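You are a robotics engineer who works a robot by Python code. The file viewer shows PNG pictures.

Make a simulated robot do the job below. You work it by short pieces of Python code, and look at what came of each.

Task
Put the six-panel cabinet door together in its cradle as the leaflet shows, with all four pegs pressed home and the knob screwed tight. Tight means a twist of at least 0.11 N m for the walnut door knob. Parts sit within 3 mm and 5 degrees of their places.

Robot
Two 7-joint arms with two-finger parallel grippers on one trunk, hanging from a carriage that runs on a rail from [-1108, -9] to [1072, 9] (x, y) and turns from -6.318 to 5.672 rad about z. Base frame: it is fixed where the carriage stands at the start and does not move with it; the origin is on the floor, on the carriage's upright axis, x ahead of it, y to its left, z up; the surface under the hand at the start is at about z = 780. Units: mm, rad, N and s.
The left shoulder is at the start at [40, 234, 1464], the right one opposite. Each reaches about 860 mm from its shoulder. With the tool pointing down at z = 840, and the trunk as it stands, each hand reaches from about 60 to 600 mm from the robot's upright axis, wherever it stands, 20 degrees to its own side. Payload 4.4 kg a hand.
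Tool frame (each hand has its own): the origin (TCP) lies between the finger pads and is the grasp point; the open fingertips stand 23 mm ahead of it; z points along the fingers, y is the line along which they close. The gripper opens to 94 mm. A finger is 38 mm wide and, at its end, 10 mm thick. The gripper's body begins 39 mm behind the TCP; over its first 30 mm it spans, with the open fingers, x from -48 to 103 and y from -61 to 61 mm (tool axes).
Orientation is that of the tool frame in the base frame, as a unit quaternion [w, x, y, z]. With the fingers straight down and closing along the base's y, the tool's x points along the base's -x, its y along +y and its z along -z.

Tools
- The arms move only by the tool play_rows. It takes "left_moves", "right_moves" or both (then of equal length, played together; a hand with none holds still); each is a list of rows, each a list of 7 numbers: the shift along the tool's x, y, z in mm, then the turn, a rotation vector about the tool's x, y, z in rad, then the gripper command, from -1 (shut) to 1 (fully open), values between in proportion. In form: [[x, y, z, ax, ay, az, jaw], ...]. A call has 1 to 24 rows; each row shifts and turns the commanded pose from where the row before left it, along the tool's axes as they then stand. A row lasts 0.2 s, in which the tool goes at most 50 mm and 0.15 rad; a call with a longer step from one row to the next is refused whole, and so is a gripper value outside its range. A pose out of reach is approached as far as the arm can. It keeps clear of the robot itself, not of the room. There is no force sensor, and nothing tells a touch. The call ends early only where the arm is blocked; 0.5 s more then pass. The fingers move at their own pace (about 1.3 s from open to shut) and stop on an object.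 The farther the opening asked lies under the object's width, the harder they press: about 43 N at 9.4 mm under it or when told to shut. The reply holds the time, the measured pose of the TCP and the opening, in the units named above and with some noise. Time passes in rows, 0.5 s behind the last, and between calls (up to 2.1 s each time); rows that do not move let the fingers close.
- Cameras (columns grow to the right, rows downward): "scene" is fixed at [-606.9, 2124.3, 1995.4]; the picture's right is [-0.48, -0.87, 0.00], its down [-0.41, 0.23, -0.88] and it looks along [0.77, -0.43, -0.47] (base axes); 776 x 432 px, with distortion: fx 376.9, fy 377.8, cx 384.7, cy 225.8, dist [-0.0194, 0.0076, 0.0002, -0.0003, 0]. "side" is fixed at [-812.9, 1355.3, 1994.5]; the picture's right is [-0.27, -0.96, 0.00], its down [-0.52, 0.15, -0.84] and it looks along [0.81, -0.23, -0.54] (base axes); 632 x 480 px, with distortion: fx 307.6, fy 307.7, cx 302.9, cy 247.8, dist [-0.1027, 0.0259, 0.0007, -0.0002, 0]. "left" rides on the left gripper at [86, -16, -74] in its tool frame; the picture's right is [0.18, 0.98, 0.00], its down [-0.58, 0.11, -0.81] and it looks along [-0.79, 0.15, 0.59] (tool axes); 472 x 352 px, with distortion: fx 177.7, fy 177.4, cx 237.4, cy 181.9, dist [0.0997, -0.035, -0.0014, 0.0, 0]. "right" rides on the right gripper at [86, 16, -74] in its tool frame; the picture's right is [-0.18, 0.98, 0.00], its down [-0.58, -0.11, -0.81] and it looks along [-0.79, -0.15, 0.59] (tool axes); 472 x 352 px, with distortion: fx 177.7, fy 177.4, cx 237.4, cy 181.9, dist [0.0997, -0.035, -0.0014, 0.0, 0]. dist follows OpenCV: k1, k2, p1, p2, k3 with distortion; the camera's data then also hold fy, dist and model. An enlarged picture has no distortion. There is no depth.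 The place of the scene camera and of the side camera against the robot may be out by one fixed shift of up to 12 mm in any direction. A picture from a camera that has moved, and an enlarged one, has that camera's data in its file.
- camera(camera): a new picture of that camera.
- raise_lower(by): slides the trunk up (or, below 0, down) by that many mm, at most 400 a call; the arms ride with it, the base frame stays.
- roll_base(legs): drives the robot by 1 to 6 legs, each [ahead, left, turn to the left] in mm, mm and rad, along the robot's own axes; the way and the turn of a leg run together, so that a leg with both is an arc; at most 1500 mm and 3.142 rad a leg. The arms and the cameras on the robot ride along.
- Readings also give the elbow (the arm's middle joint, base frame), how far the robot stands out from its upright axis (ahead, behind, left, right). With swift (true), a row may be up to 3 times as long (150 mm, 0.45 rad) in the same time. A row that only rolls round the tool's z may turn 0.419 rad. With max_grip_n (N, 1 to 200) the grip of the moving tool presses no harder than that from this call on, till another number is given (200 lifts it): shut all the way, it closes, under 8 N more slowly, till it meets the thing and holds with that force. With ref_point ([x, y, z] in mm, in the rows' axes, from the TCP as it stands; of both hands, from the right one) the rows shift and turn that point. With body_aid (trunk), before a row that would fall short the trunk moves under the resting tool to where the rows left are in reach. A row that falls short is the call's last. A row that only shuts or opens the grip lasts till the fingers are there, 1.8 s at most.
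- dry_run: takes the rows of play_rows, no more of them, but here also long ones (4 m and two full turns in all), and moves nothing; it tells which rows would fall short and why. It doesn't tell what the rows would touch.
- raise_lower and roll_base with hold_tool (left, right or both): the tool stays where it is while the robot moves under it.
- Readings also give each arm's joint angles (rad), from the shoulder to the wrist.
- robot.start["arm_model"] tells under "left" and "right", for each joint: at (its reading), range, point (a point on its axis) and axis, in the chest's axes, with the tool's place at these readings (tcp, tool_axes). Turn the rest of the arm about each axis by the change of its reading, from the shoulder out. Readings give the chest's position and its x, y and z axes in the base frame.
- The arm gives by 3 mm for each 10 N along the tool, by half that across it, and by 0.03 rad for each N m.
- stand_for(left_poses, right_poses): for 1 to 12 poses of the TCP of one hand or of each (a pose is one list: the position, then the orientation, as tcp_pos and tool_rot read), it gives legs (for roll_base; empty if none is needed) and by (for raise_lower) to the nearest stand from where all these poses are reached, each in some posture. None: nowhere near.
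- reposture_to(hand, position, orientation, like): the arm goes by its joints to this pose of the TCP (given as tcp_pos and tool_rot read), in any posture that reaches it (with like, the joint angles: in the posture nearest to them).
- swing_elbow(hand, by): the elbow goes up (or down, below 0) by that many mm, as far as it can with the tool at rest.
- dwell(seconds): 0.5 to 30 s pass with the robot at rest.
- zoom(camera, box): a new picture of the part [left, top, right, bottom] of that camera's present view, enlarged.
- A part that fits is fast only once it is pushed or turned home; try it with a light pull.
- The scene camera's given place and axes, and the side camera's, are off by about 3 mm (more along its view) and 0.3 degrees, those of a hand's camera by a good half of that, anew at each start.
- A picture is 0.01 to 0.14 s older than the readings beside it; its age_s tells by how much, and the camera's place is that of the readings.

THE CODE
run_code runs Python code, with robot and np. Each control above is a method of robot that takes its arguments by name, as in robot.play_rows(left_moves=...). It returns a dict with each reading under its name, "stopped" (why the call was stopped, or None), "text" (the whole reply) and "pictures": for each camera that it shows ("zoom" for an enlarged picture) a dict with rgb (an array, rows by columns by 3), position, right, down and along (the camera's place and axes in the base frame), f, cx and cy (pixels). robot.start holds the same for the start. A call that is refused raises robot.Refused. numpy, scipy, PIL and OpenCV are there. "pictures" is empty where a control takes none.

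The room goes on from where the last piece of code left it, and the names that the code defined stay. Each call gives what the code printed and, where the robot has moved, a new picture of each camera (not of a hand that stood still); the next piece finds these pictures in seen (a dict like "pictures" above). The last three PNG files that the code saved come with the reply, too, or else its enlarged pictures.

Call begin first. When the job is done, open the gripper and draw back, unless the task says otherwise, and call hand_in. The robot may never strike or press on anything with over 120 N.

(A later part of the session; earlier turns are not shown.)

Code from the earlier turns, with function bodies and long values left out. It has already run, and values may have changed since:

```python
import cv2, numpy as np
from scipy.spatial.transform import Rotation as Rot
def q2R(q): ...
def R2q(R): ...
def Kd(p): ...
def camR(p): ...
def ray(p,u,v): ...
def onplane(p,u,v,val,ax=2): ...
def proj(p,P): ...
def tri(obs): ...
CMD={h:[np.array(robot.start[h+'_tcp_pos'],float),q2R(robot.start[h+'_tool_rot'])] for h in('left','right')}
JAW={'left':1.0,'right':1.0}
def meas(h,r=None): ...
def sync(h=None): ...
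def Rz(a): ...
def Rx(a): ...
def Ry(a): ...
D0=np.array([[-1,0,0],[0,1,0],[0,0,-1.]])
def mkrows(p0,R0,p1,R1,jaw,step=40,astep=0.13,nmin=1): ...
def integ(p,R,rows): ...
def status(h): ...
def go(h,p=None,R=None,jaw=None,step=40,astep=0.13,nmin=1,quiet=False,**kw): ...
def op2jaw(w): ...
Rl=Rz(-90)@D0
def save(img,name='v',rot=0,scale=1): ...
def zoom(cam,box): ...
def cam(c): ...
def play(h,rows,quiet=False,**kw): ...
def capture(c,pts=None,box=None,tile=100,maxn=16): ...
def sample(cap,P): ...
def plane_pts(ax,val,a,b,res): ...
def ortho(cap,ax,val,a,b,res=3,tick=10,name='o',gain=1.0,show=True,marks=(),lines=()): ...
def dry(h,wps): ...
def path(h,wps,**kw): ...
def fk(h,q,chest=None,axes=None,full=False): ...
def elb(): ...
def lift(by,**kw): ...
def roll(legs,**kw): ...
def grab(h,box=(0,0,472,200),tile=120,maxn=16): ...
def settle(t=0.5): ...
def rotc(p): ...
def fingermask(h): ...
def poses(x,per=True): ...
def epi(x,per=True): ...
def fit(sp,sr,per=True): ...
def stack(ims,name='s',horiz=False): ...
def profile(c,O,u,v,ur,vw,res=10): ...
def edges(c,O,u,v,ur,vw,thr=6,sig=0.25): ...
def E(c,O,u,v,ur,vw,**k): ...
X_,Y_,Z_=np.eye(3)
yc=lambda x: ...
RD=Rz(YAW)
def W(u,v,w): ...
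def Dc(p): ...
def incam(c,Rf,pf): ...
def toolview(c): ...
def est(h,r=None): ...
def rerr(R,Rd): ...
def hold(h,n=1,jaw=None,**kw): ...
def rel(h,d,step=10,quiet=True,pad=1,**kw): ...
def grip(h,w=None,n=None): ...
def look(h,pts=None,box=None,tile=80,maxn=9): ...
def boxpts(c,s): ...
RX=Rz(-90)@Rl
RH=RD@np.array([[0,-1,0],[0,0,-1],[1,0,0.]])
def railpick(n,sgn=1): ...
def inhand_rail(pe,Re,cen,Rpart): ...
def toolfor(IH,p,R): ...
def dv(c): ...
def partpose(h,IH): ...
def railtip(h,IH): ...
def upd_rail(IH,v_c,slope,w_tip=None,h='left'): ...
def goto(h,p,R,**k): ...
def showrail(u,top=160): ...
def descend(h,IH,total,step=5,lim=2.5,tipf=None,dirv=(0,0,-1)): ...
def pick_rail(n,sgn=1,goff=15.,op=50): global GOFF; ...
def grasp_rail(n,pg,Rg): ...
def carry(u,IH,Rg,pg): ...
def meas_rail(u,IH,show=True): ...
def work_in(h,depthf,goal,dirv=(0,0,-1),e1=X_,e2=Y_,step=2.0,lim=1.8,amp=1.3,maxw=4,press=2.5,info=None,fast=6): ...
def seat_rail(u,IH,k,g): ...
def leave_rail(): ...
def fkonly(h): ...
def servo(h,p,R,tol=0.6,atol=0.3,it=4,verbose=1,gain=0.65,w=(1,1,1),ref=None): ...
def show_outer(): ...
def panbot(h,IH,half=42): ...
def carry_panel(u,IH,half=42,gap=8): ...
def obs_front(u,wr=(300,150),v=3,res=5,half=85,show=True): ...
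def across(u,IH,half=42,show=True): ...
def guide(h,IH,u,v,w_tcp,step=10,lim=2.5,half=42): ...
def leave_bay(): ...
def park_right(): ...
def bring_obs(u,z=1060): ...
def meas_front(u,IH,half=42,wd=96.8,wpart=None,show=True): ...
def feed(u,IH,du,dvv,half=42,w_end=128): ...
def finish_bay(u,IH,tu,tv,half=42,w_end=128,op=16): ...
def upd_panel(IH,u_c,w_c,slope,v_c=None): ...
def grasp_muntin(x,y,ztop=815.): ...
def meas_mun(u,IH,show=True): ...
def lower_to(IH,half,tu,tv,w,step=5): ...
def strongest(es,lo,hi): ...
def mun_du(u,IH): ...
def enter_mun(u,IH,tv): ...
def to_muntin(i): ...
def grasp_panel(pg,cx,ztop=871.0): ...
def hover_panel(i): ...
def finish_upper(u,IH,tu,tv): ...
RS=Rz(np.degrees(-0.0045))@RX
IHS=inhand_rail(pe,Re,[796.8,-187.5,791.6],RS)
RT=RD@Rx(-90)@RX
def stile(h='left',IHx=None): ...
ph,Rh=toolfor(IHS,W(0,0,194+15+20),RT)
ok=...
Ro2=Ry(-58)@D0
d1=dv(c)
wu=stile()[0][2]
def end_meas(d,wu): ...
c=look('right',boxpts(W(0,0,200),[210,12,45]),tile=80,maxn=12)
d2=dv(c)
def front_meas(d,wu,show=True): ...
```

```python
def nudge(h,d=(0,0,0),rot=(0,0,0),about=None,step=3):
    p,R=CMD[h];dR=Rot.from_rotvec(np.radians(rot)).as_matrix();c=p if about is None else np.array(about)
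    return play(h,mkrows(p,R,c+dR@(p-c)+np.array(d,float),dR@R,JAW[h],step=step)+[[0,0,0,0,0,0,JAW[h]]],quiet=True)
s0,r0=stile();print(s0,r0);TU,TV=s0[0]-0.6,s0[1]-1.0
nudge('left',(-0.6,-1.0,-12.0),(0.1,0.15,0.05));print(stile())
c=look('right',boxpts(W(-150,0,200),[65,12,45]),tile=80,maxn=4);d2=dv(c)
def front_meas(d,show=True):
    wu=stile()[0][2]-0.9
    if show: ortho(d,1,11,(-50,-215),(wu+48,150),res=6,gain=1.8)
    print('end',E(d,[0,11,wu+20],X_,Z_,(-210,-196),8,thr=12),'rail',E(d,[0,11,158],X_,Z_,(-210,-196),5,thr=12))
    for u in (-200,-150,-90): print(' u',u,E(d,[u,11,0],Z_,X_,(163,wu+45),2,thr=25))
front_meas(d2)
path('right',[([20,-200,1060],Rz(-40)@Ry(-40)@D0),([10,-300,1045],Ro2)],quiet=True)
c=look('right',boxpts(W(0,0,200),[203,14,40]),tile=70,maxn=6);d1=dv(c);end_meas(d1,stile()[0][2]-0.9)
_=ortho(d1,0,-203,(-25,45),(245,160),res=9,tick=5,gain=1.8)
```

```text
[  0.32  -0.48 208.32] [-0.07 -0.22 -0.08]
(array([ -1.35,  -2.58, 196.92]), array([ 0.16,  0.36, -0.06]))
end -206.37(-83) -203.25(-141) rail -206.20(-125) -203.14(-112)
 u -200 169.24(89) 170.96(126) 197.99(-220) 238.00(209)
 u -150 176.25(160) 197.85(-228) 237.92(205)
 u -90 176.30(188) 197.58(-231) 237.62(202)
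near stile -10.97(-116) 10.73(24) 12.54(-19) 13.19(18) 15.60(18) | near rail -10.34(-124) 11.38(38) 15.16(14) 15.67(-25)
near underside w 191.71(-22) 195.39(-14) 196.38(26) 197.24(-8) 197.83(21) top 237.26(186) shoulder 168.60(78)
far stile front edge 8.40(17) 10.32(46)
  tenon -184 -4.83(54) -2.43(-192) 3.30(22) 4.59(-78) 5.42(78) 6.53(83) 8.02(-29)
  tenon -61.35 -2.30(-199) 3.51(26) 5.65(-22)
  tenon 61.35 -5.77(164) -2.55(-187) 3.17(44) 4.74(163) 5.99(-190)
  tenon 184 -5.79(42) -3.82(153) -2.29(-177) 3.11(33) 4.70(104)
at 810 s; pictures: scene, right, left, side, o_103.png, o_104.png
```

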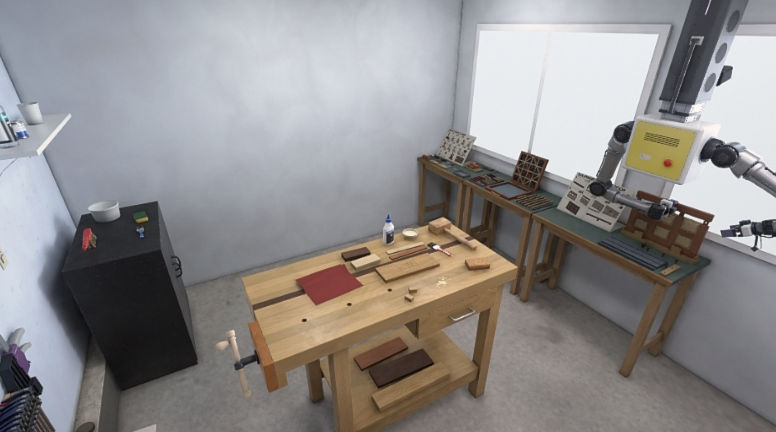

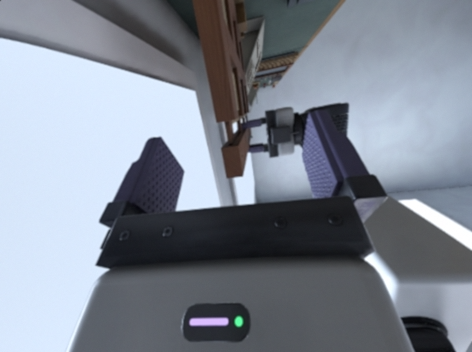

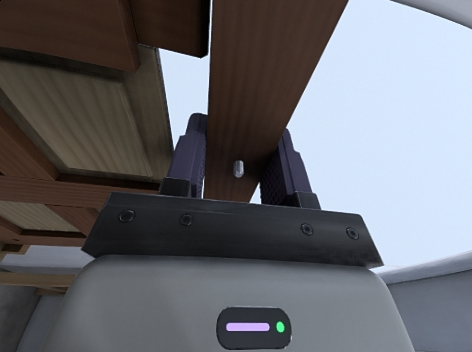

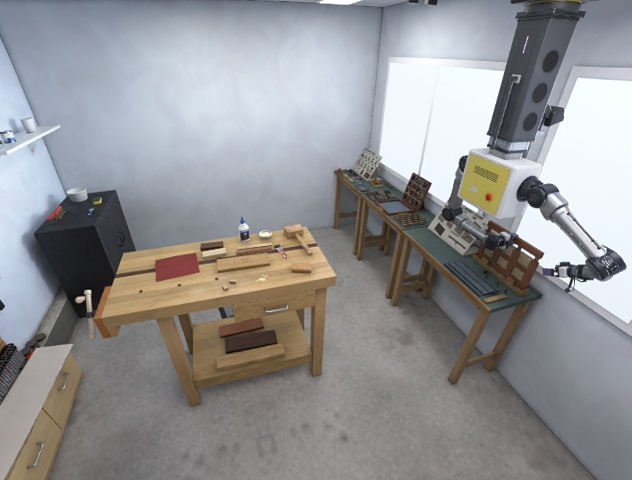

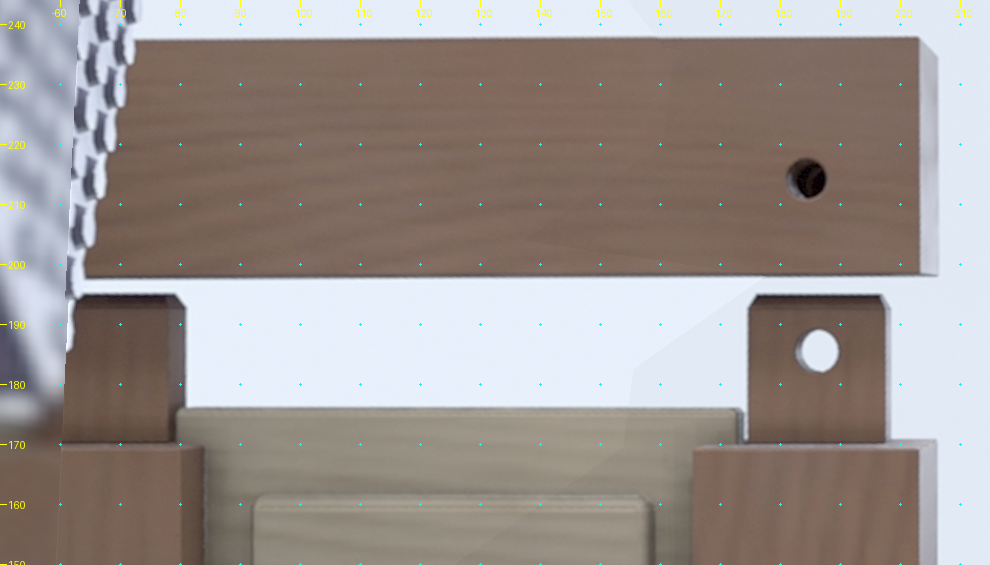

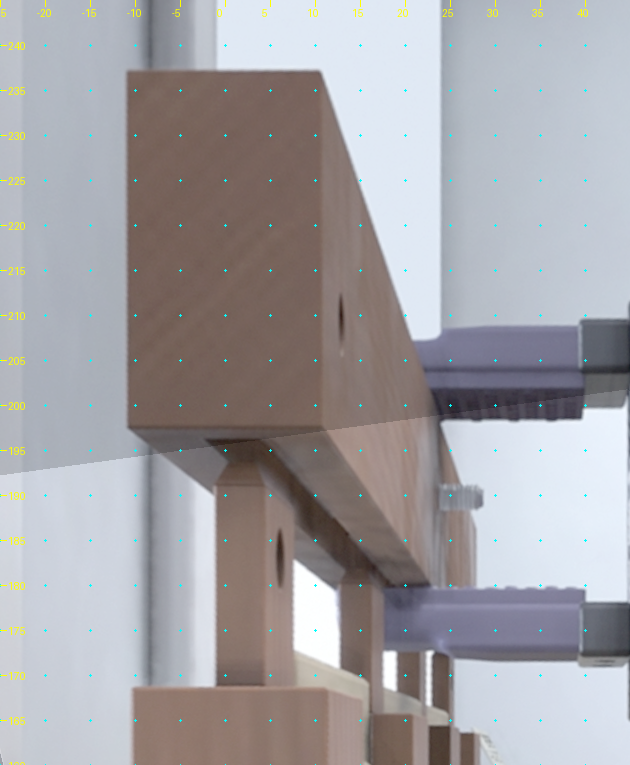

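```python
print(stile())
nudge('left',(0.0,0.7,-0.5),(0,-0.13,0.03));print(stile())
c=look('right',boxpts(W(0,0,200),[203,14,40]),tile=70,maxn=6);d1=dv(c);wu=stile()[0][2]-0.9
print('near stile',E(d1,[-203,0,wu+20],Y_,Z_,(-14,13),8,thr=15),'| near rail',E(d1,[-203,0,160],Y_,Z_,(-14,13),4,thr=15),'| far',E(d1,[203,0,wu+22],Y_,Z_,(8,16),6,thr=15),'| top',E(d1,[-203,0,0],Z_,Y_,(wu+36,wu+44),4,thr=10))
ok=descend('left',IHS,9,step=1.5,lim=2.0,tipf=lambda h,I:stile())
def end_show():
    c=look('right',boxpts(W(0,0,195),[203,14,40]),tile=70,maxn=6);d1=dv(c);ortho(d1,0,-203,(-25,45),(240,155),res=9,tick=5,gain=1.8)
    print('top',E(d1,[-203,0,0],Z_,Y_,(205,245),4,thr=40),'shoulder',E(d1,[-203,-6,0],Z_,Y_,(164,172),2,thr=8));return d1
d1=end_show()
```

```text
(array([ -1.11,  -1.41, 196.  ]), array([ 0.15,  0.34, -0.  ]))
(array([ -0.66,   0.11, 195.52]), array([ 0.16,  0.27, -0.05]))
near stile -9.80(-118) 11.84(27) | near rail -10.36(-115) 11.37(36) | far 9.73(16) 11.62(43) | top 236.94(193)
  1.5 lag 0.07 [ -1.77   0.06 194.09] [ 0.13  0.26 -0.07]
  3.0 lag 0.19 [ -1.86  -0.67 192.72] [0.14 0.38 0.05]
  4.5 lag 0.99 [ -1.47  -0.75 192.04] [0.08 0.08 0.02]
  6.0 lag 2.18 [ -1.63  -0.36 191.74] [ 0.    0.01 -0.03]
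top 232.57(184) shoulder 168.91(78)
at 812 s; pictures: scene, left, side, o_105.png
```

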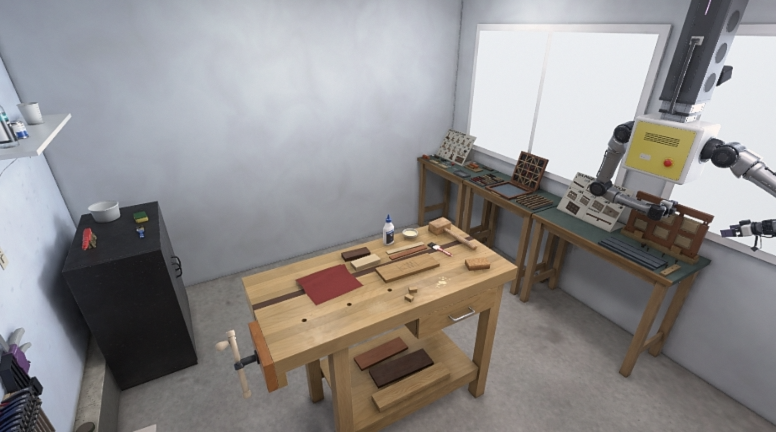

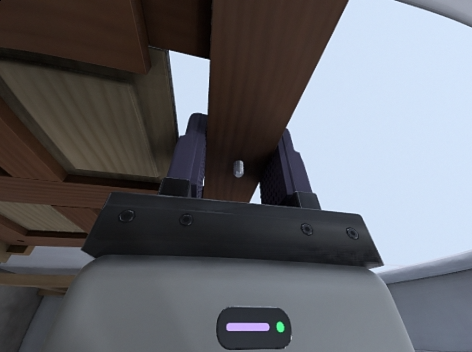

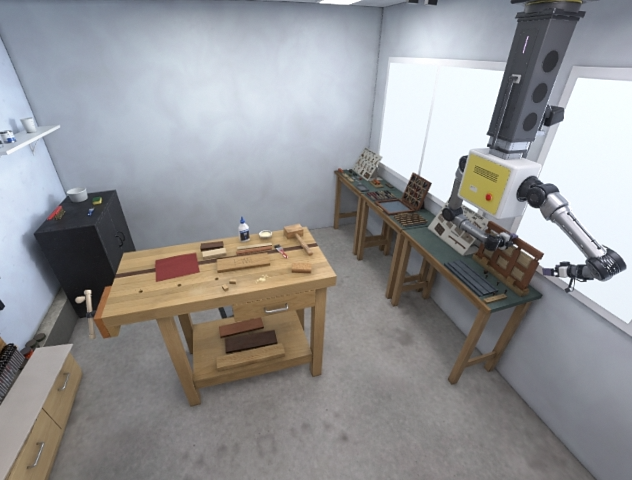

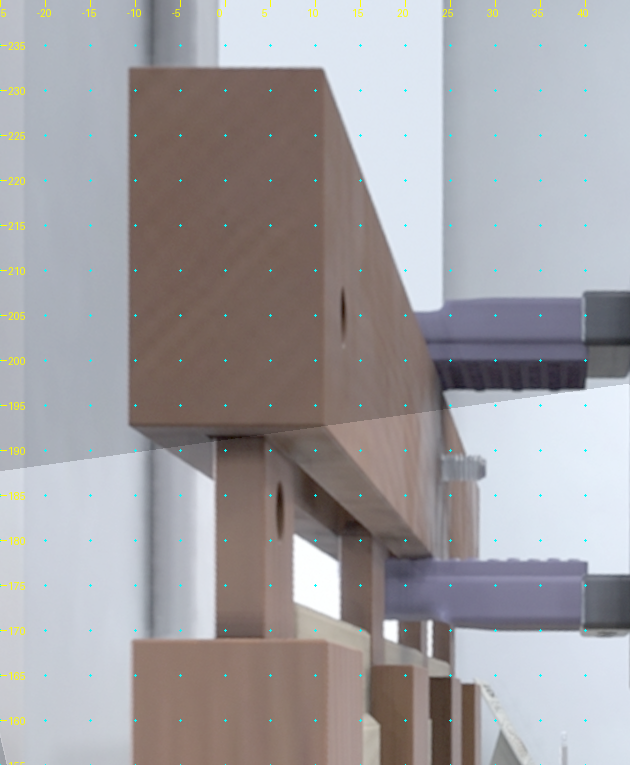

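```python
def wig_stile(offs,gain=1.0):
    cur=np.zeros(3);w0=stile()[0][2]
    for o in offs:
        o=np.array(o,float);rel('left',o-cur,step=1.0);cur=o;s,r_=stile();print('  off',o,'->',s,r_,'cmd lag %.1f'%(est('left')[0][2]-CMD['left'][0][2]))
        if w0-s[2]>gain: return True,cur
    return False,cur
rel('left',[0,0,0.4])
print(wig_stile([(0.8,0,0),(1.6,0,0),(2.4,0,0),(1.2,0.8,0),(1.2,-0.8,0),(0,0,0),(-1,0,0)]))
d1=end_show()
```

```text
off [0.8 0.  0. ] -> [ -1.12  -0.03 191.62] [-0.    0.   -0.04] cmd lag 0.2
  off [1.6 0.  0. ] -> [ -0.72  -1.21 191.92] [-0.02  0.02  0.02] cmd lag 0.5
  off [2.4 0.  0. ] -> [ -0.21  -0.44 191.5 ] [0.03 0.02 0.02] cmd lag 0.1
  off [1.2 0.8 0. ] -> [ -0.36  -0.46 191.5 ] [0.03 0.02 0.02] cmd lag 0.1
  off [ 1.2 -0.8  0. ] -> [ -0.54  -1.17 191.86] [-0.02  0.02 -0.03] cmd lag 0.5
  off [0. 0. 0.] -> [ -0.6   -0.42 191.64] [ 0.04  0.02 -0.03] cmd lag 0.3
  off [-1.  0.  0.] -> [ -1.84  -0.46 191.65] [0.04 0.07 0.02] cmd lag 0.3
(False, array([-1.,  0.,  0.]))
top 232.64(185) shoulder 168.79(77)
at 817 s; pictures: scene, side, o_106.png
```

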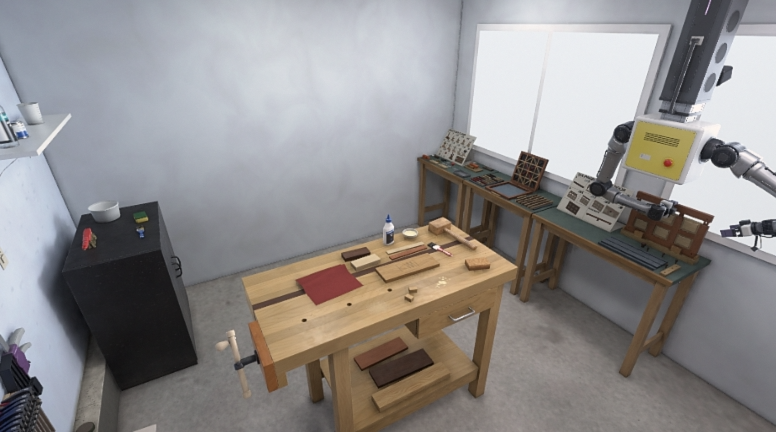

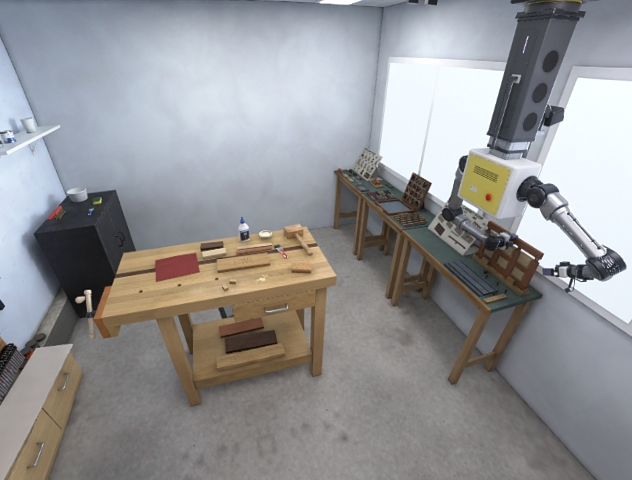

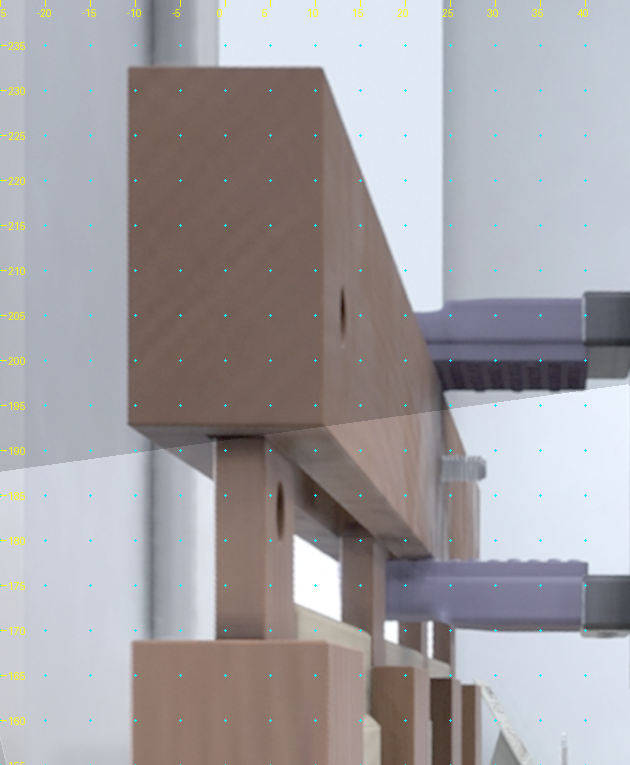

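```python
def ends():
    p,R=partpose('left',IHS);a=Dc(p-184*R[:,0]-20*R[:,1]);b=Dc(p+184*R[:,0]-20*R[:,1]);return a,b
def pe_(tag=''):
    a,b=ends();print('  ',tag,'near',a,'far',b,'lag %.1f'%(est('left')[0][2]-CMD['left'][0][2]),'rot lag',rerr(est('left')[1],CMD['left'][1]));return a,b
pe_('now')
nudge('left',(0.8,0,2.0));pe_('lifted')
nudge('left',(0,0,-0.5),(0,-0.9,0));pe_('tipped')
nudge('left',(0,0,-1.0));a0,_=pe_('down')
cur=np.zeros(3)
for o in [(-1.2,0,0),(-1.2,1.0,0),(-1.2,-1.0,0),(0,-1,0),(0,1,0),(1.2,1,0),(1.2,-1,0),(0,0,0)]:
    if ends()[0][2]<190.3: break
    o=np.array(o,float);rel('left',o-cur,step=1.0);cur=o;pe_(str(o))
d1=end_show()
```

```text
now near [-185.86   -0.51  191.88] far [182.14  -0.39 191.42] lag 0.3 rot lag [0.22 0.1  0.07]
   lifted near [-185.35   -0.81  191.7 ] far [182.65  -0.7  191.51] lag -1.8 rot lag [0.3  0.06 0.07]
   tipped near [-185.23   -1.05  191.53] far [182.77  -0.9  191.36] lag -1.4 rot lag [0.21 0.96 0.08]
   down near [-185.32   -0.94  191.8 ] far [182.68  -0.83 191.59] lag -0.2 rot lag [0.3  0.96 0.07]
   [-1.2  0.   0. ] near [-186.04   -0.34  191.5 ] far [181.96  -0.24 191.35] lag -0.4 rot lag [0.3  0.95 0.07]
   [-1.2  1.   0. ] near [-186.33   -0.13  192.34] far [181.67   0.78 192.25] lag 0.4 rot lag [0.27 0.95 0.2 ]
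   [-1.2 -1.   0. ] near [-187.08   -0.88  192.  ] far [180.92  -0.68 191.64] lag -0.0 rot lag [0.3  0.99 0.08]
   [ 0. -1.  0.] near [-185.89   -1.27  191.96] far [182.11  -1.33 192.11] lag 0.2 rot lag [0.3  0.91 0.04]
   [0. 1. 0.] near [-185.23   -0.2   191.74] far [182.77   0.03 191.61] lag -0.2 rot lag [0.26 0.95 0.09]
   [1.2 1.  0. ] near [-185.23   -0.27  191.74] far [182.77  -0.04 191.61] lag -0.2 rot lag [0.26 0.95 0.09]
   [ 1.2 -1.   0. ] near [-185.36   -0.77  191.79] far [182.64  -0.86 191.75] lag -0.1 rot lag [0.29 0.94 0.04]
   [0. 0. 0.] near [-186.06   -0.61  191.79] far [181.94  -0.7  191.97] lag 0.0 rot lag [0.3  0.9  0.04]
top 232.83(203) shoulder 168.82(71)
at 824 s; pictures: scene, side, o_107.png
```

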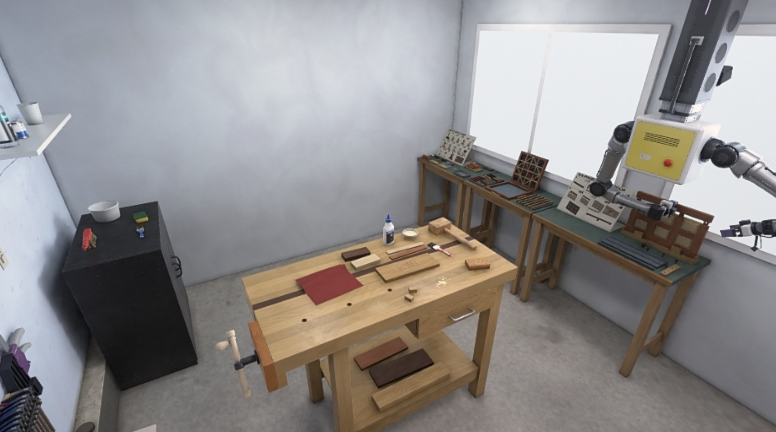

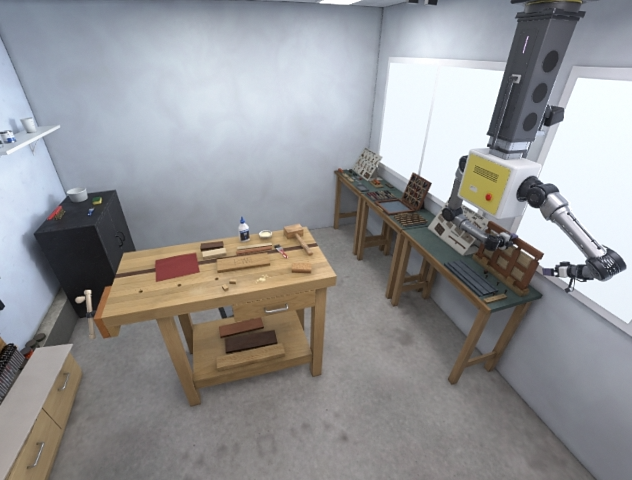

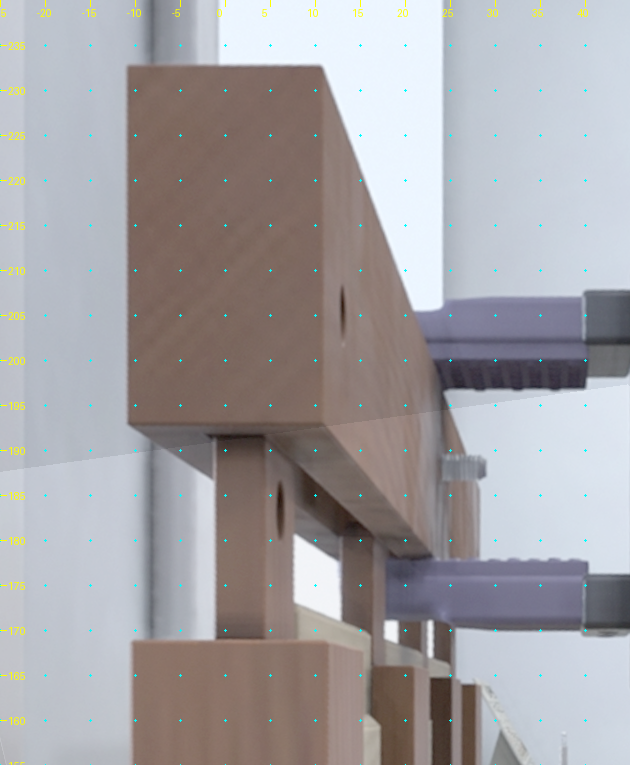

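```python
OBS_F=([90,-140,1065],Rz(20)@Rx(-52)@Rl);OBS_E=([10,-300,1045],Ro2);OBS_M=([20,-200,1060],Rz(-40)@Ry(-40)@D0)
def view_end(show=False):
    if np.linalg.norm(CMD['right'][0]-OBS_E[0])>5: path('right',[OBS_M,OBS_E],quiet=True)
    c=look('right',boxpts(W(0,0,195),[203,14,40]),tile=70,maxn=6);d=dv(c);wu=ends()[0][2]
    es=edges(d,[-203,0,wu+20],Y_,Z_,(-14,14),8,thr=10);a=strongest(es,-13.5,-8)
    es=edges(d,[-203,0,162],Y_,Z_,(-14,14),3,thr=10);b=strongest(es,-13.5,-8)
    top=strongest(edges(d,[-203,0,0],Z_,Y_,(200,245),4,thr=40),204,245);sh=strongest(edges(d,[-203,-6,0],Z_,Y_,(164,172),2,thr=8),164,172)
    print('  END: stile-rail v %.2f, near underside %.2f'%(a-b,168+(top-sh)*1.0125-40),'| rail v %.2f'%(b+10.85),'| far front edge',E(d,[203,0,ends()[1][2]+20],Y_,Z_,(8,15),6,thr=20))
    if show: ortho(d,0,-203,(-25,45),(240,155),res=9,tick=5,gain=1.8)
    return a-b,d
def view_front(show=False):
    if np.linalg.norm(CMD['right'][0]-OBS_F[0])>5: path('right',[OBS_M,OBS_F],quiet=True)
    c=look('right',boxpts(W(-150,0,195),[65,12,45]),tile=80,maxn=4);d=dv(c);wu=ends()[0][2]
    a=[e[0] for e in edges(d,[0,11,wu+6],X_,Z_,(-210,-196),3,thr=30)];b=[e[0] for e in edges(d,[0,11,162],X_,Z_,(-210,-196),3,thr=30)]
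    tops=[strongest(edges(d,[u,11,0],Z_,X_,(200,245),2,thr=40),204,245) for u in(-195,-90)];sh=strongest(edges(d,[-199,11,0],Z_,X_,(164,169.5+1),1.5,thr=30),164,172)
    print('  FRONT: stile end',a,'rail',b,'tops',tops,'shoulder',E(d,[-199,11,0],Z_,X_,(164,173),1.5,thr=30))
    if show: ortho(d,1,11,(-50,-215),(240,150),res=6,gain=1.8)
    return d
nudge('left',(0,0,4.2));pe_('lifted')
view_front(True);view_end(True);pe_()
```

```text
lifted near [-185.12    0.36  191.52] far [182.84   0.34 197.11] lag -1.7 rot lag [0.33 0.06 0.05]
  FRONT: stile end [np.float64(-207.02), np.float64(-203.89)] rail [np.float64(-206.8), np.float64(-203.72)] tops [np.float64(232.15), np.float64(233.65)] shoulder 168.05(75) 168.91(-35) 169.75(83)
  END: stile-rail v 0.39, near underside 192.82 | rail v -0.01 | far front edge 11.05(59)
    near [-185.23   -0.39  192.15] far [182.74  -0.64 196.89] lag -1.5 rot lag [0.34 0.19 0.02]
at 831 s; pictures: scene, left, side, o_108.png, o_109.png
```

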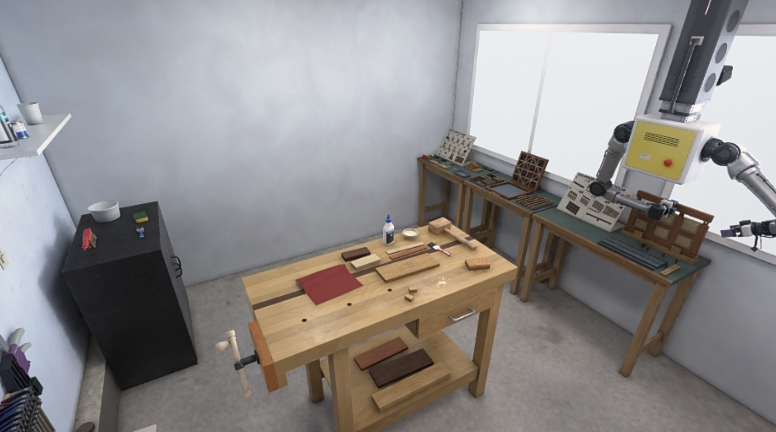

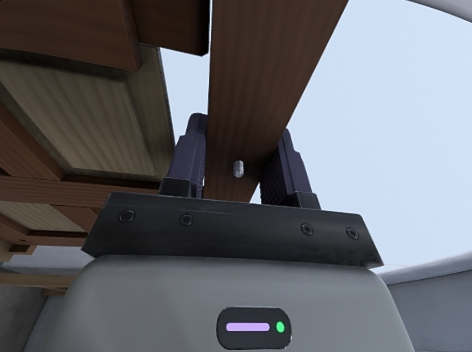

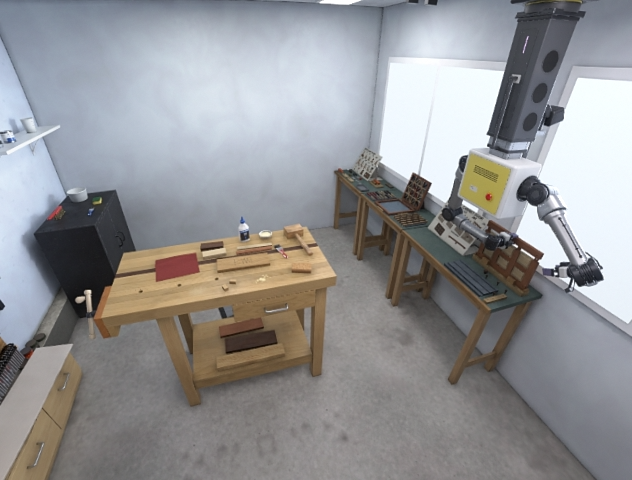

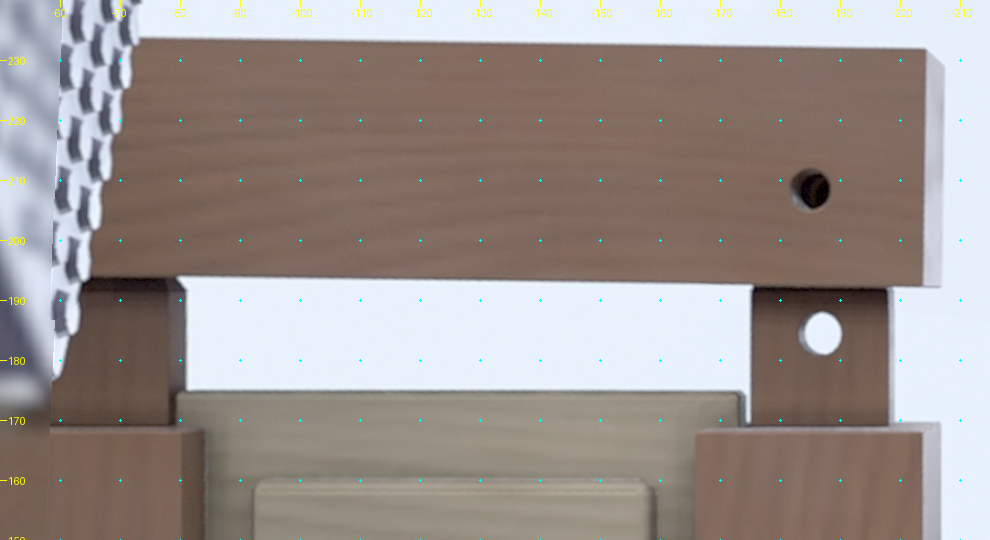

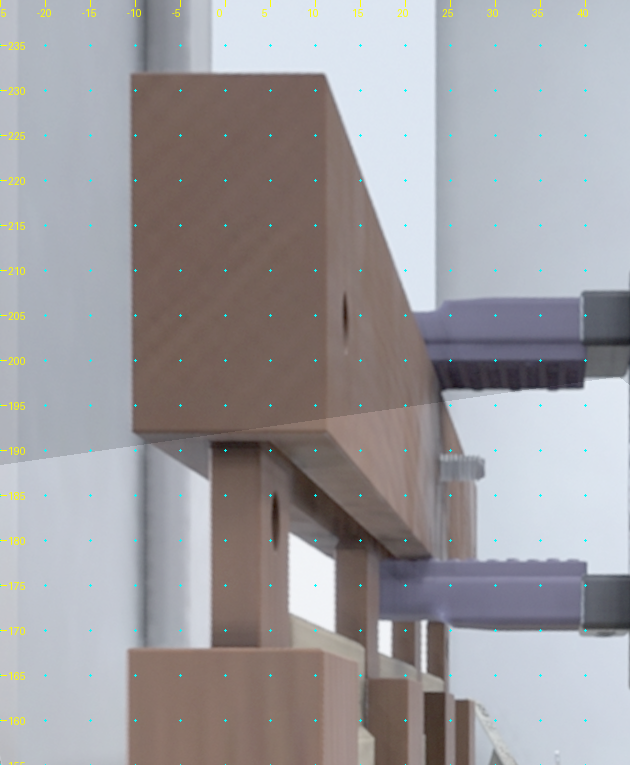

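```python
nudge('left',(0,-0.4,-1.2));pe_()
for i in range(3):
    nudge('left',(0,0,-1.2));a,b=pe_()
view_end(True);
```

```text
near [-185.42   -1.44  191.67] far [182.55  -1.61 196.37] lag -0.8 rot lag [0.34 0.2  0.03]
    near [-185.21   -1.68  190.42] far [182.76  -1.78 195.17] lag -0.9 rot lag [0.3  0.19 0.04]
    near [-185.83   -1.89  189.38] far [182.14  -1.85 193.92] lag -0.8 rot lag [0.32 0.22 0.06]
    near [-185.55   -0.36  187.23] far [182.42  -0.54 192.03] lag -1.6 rot lag [0.32 0.18 0.03]
  END: stile-rail v -0.20, near underside 188.48 | rail v -0.50 | far front edge 10.00(86)
at 833 s; pictures: scene, left, side, o_110.png
```

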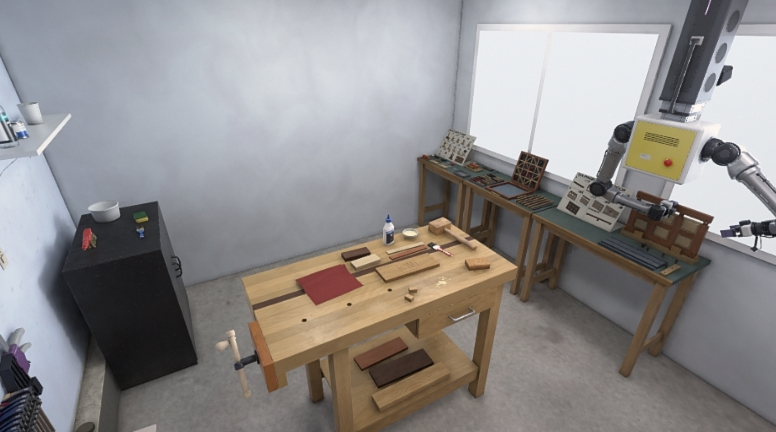

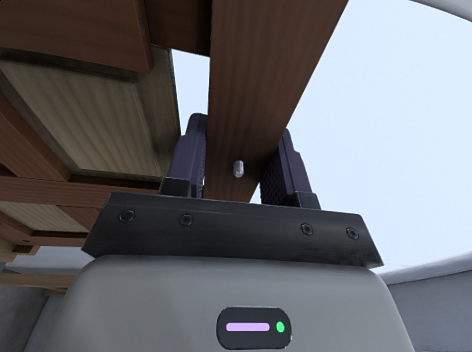

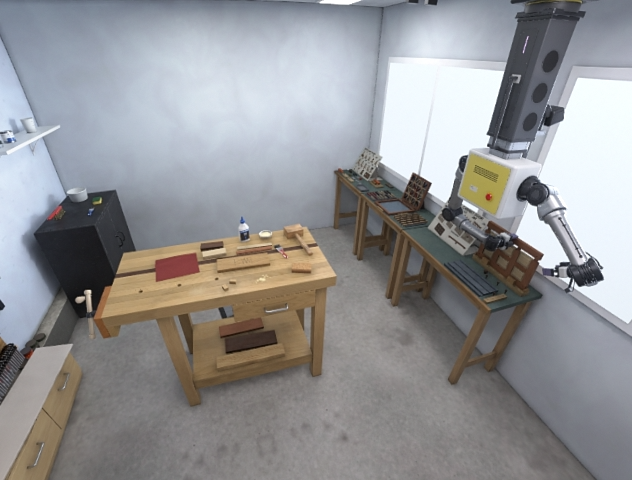

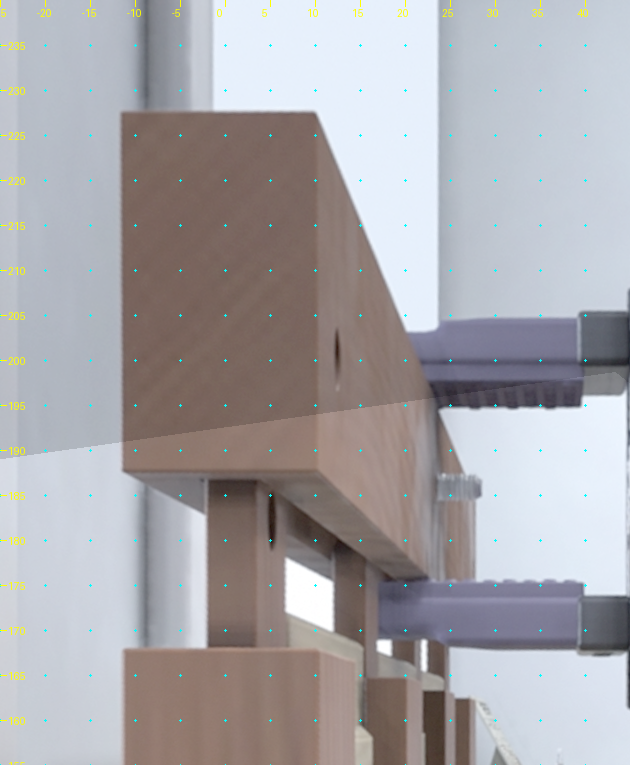

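```python
piv=W(-184,0,208)
nudge('left',(0.4,0.2,0),(0,0.4,0),about=piv);a,b=pe_()
nudge('left',(0,0,0),(0,0.45,0),about=piv);a,b=pe_()
cur=np.zeros(3)
for o in [(0.8,0,0),(1.6,0,0),(0.8,0.8,0),(0.8,-0.8,0),(-0.5,0,0)]:
    if ends()[1][2]<190.3: break
    o=np.array(o,float);rel('left',o-cur,step=1.0);cur=o;pe_(str(o))
view_end(True);
```

```text
near [-184.43   -1.43  186.21] far [183.54  -1.49 190.95] lag -1.4 rot lag [ 0.31 -0.21  0.04]
    near [-184.34   -1.26  186.39] far [183.66  -1.6  186.68] lag -2.0 rot lag [ 0.17  0.04 -0.  ]
  END: stile-rail v -0.31, near underside 186.68 | rail v -0.48 | far front edge 9.67(86)
at 834 s; pictures: scene, left, side, o_111.png
```

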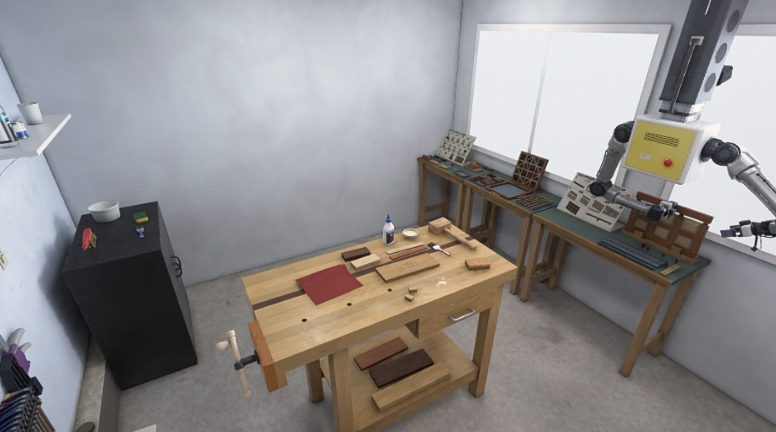

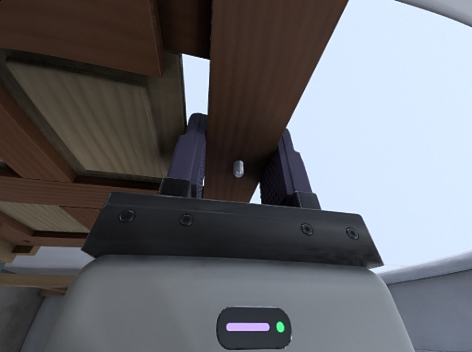

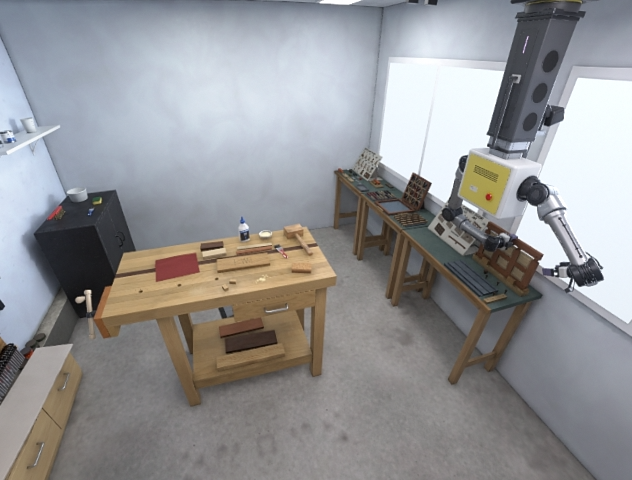

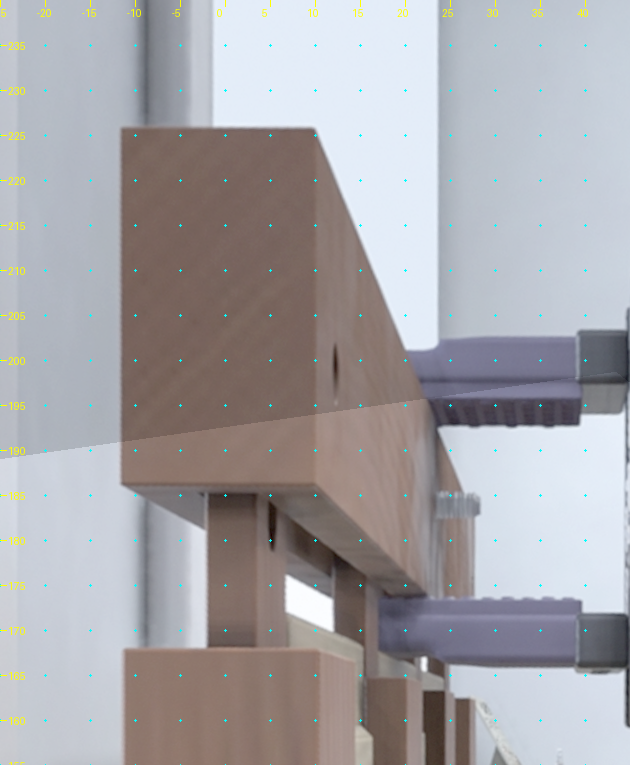

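```python
RB=RD@D0;UBH=-62.
pb_=W(UBH,-0.7,226.5-24+23);JAW['right']=op2jaw(40)
print(dry('right',[([30,-300,1130],Ry(-30)@D0),(pb_+[-80,0,60],RB),(pb_+[0,0,50],RB),(pb_,RB),(pb_-[0,0,22],RB)]))
```

```text
True
at 834 s; pictures: scene, side
```

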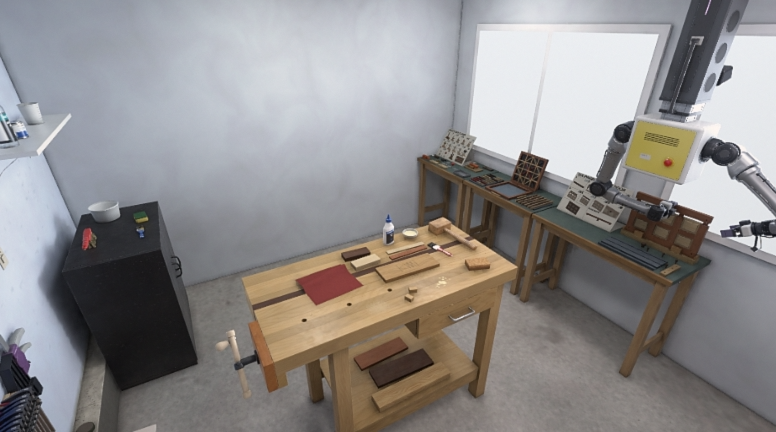

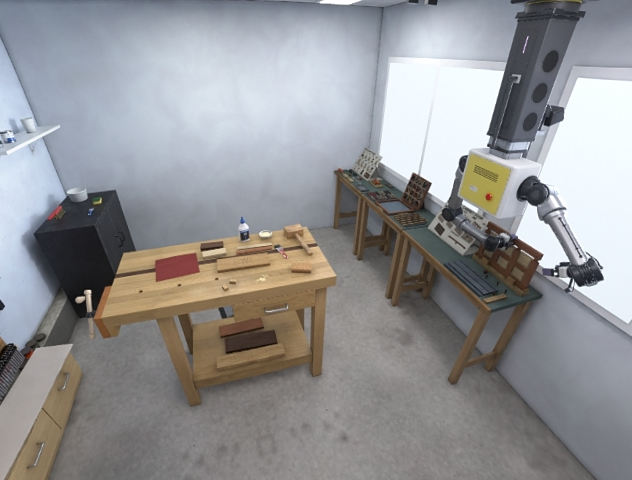

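```python
if path('right',[([30,-300,1130],Ry(-30)@D0),(pb_+[-80,0,62],RB),(pb_+[0,0,55],RB)],step=25):
    servo('right',pb_+[0,0,55],RB,it=2,tol=0.8);elb()
    c=look('right',boxpts(W(-60,0,226),[50,25,0]),maxn=6);d=dv(c)
    _=ortho(d,2,226.5,(30,-130),(-35,35),res=6,gain=1.4)
    print(E(d,[-100,0,226.5],Y_,X_,(-16,16),6,thr=10),Dc(est('right')[0]));pe_()
```

```text
right t 837.6 p [ 252.5 -312.  1130.9] err [ 0.14  3.33 -0.1 ] rot err(deg) [ 0.11  0.12 -0.03] open 40.2 J [ 0.75  0.47 -1.33  2.2   0.88 -1.83 -0.02] stop None
right servo it 1 at [ 252.17 -315.05 1130.89] err [-0.19  0.27 -0.11] ref err [-0.19  0.27 -0.11] rot [0.12 0.01 0.08] open 40.2
elbows [627.3, -84.2, 1114.3] [-68.2, -290.6, 1238.4] out [382.0, 94.0, 381.0, 448.0] chest [308.4, 1.8, 1477.4] trunk [-695.0, 75.0]
-11.39(103) -10.85(-37) -3.43(14) 10.64(12) 12.14(-59) 12.97(52) 14.48(-28) 15.03(19) [-62.19  -0.43 280.39]
    near [-184.53   -1.36  187.08] far [183.47  -1.76 187.01] lag -1.5 rot lag [ 0.15  0.09 -0.01]
at 838 s; pictures: scene, right, side, o_112.png
```

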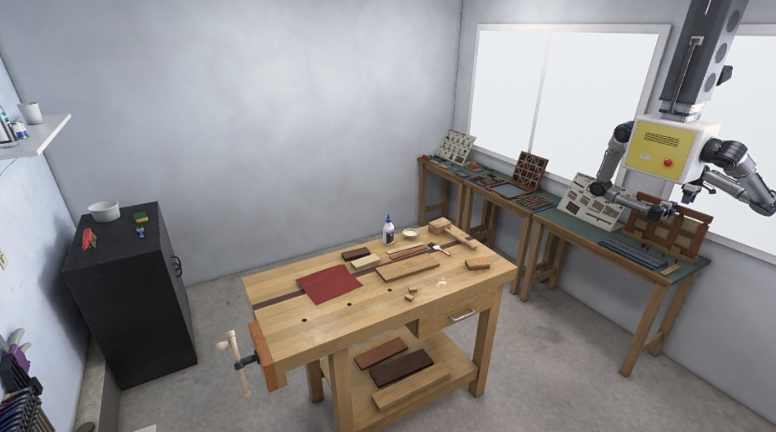

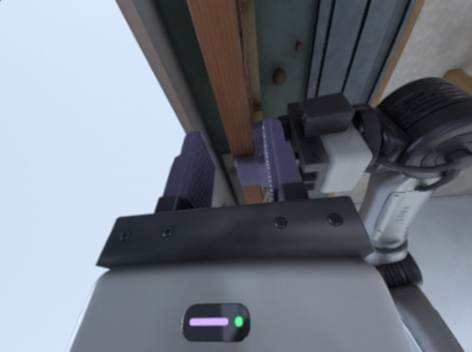

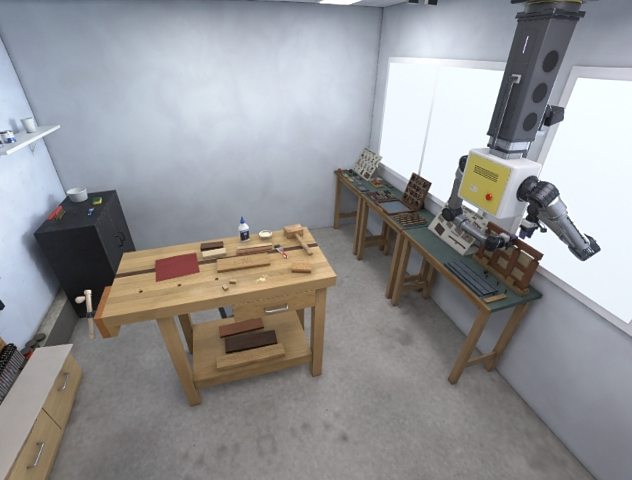

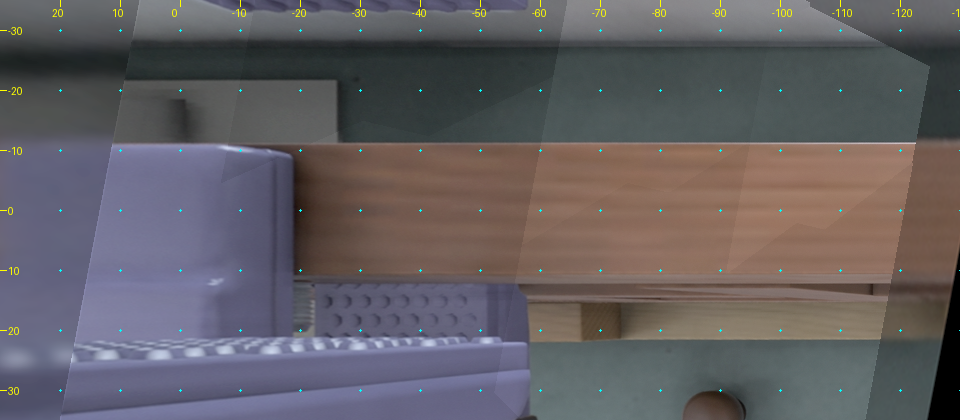

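```python
pb_=W(UBH,-0.5,226.5-24+23)
rel('right',[0,0,-30],step=10);servo('right',pb_+[0,0,25],RB,it=2,tol=0.7)
rel('right',[0,0,-25],step=6);servo('right',pb_,RB,it=2,tol=0.6)
grip('right');hold('right',2);a,b=pe_()
p,R=partpose('left',IHS);pe,Re=est('right');IHR=(Re.T@(p-pe),Re.T@R);print(IHR[0],'lag',est('right')[0]-CMD['right'][0])
grip('left',43.6)
rel('left',[0,12,0.3],step=3);print(est('left')[0]-CMD['left'][0]);rel('left',[0,30,0],step=8)
def ends():
    p,R=partpose('right',IHR);a=Dc(p-184*R[:,0]-20*R[:,1]);b=Dc(p+184*R[:,0]-20*R[:,1]);return a,b
def pe_(tag=''):
    a,b=ends();print('  ',tag,'near',a,'far',b,'lag',est('right')[0]-CMD['right'][0],'rot lag',rerr(est('right')[1],CMD['right'][1]));return a,b
pe_()
```

```text
right servo it 2 at [ 251.   -315.18 1100.73] err [-1.36 -0.06 -0.27] ref err [-1.36 -0.06 -0.27] rot [ 0.12 -0.01  0.07] open 40.2
right servo it 1 at [ 251.79 -314.8  1075.73] err [-0.57  0.33 -0.27] ref err [-0.57  0.33 -0.27] rot [0.08 0.   0.02] open 40.2
right opening 22.1
    near [-184.13   -0.44  186.36] far [183.87  -1.15 186.69] lag -2.1 rot lag [ 0.18  0.03 -0.06]
[-62.4   -0.44  18.67] lag [-0.7   1.71  0.15]
left opening 43.8
[ 0.57 -2.44 -1.22]
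    near [-184.42   -0.48  186.4 ] far [183.58  -0.72 185.31] lag [-0.85  1.75 -0.28] rot lag [0.09 0.23 0.03]
at 848 s; pictures: scene, right, left, side
```

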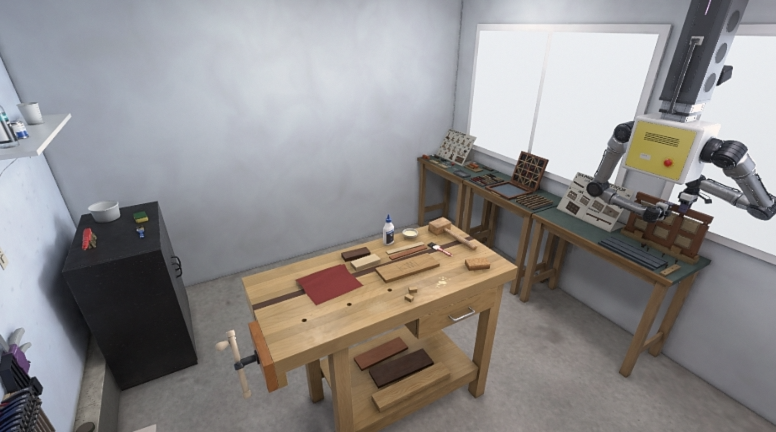

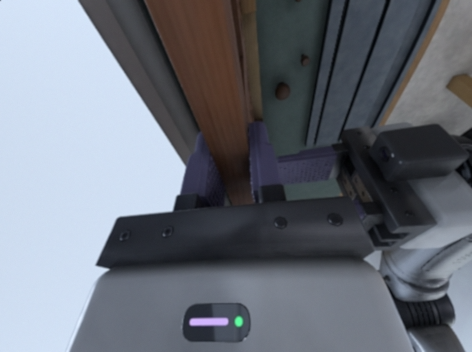

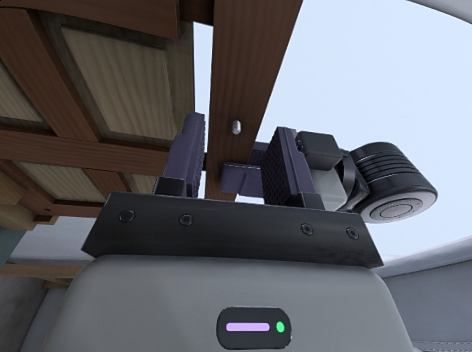

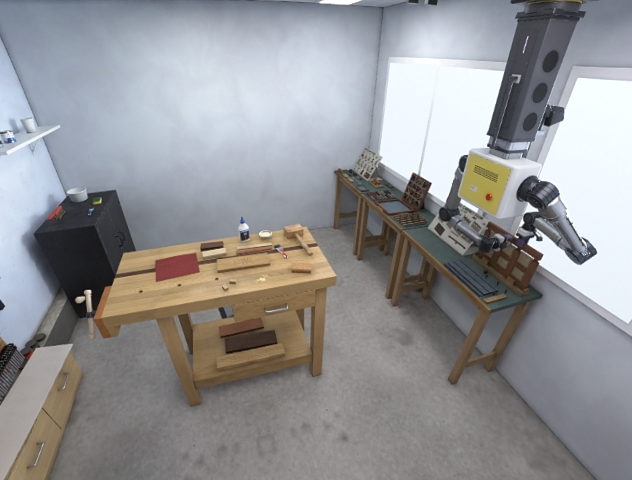

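```python
rel('left',[0,60,0],step=20);JAW['left']=1.0
path('left',[([330,-130,1030],RT),([300,-80,985],Rx(-3)@RH)]);elb()
def door_view(top=245,bot=140,show=True,res=3.3):
    c=look('left',boxpts(W(0,0,(top+bot)/2),[212,12,(top-bot)/2]),tile=100,maxn=10);d=dv(c)
    if show: ortho(d,1,11,(215,-215),(top,bot),res=res,gain=1.6)
    for u in (-198,-150,-20,45,150,198): print('  u',u,E(d,[u,11,0],Z_,X_,(160,235),2,thr=30))
    return d
d=door_view()
for i in range(3):
    nudge('right',(0,0,-1.5));a,b=pe_()
```

```text
left t 852.6 p [299.  -82.6 982.9] err [-1.  -2.6 -2.1] rot err(deg) [ 0.42 -0.07 -0.08] open 93.5 J [-0.24  0.22 -1.56  1.44 -1.84 -1.66 -1.23] stop None
elbows [590.8, 56.3, 1117.1] [-70.6, -274.9, 1222.3] out [370.0, 118.0, 350.0, 448.0] chest [308.4, 1.9, 1477.2] trunk [-695.0, 75.0]
  u -198 168.35(156) 185.11(-303) 210.81(-65)
  u -150 174.10(-43) 175.10(285) 185.01(-304) 202.15(-57)
  u -20 173.87(-32) 175.13(213) 180.07(-262)
  u 45 167.64(-93)
  u 150 
  u 198 
    near [-183.74   -1.02  186.19] far [184.26  -1.5  185.35] lag [-0.19  1.14  1.09] rot lag [ 0.1   0.19 -0.01]
    near [-183.77   -1.03  183.15] far [184.22  -1.77 184.77] lag [-0.48  1.    0.37] rot lag [ 0.15 -0.2  -0.05]
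    near [-183.35   -1.47  181.84] far [184.63  -1.58 184.8 ] lag [-0.2   0.82  1.  ] rot lag [ 0.08 -0.4   0.05]
at 855 s; pictures: scene, right, left, side, o_113.png
```

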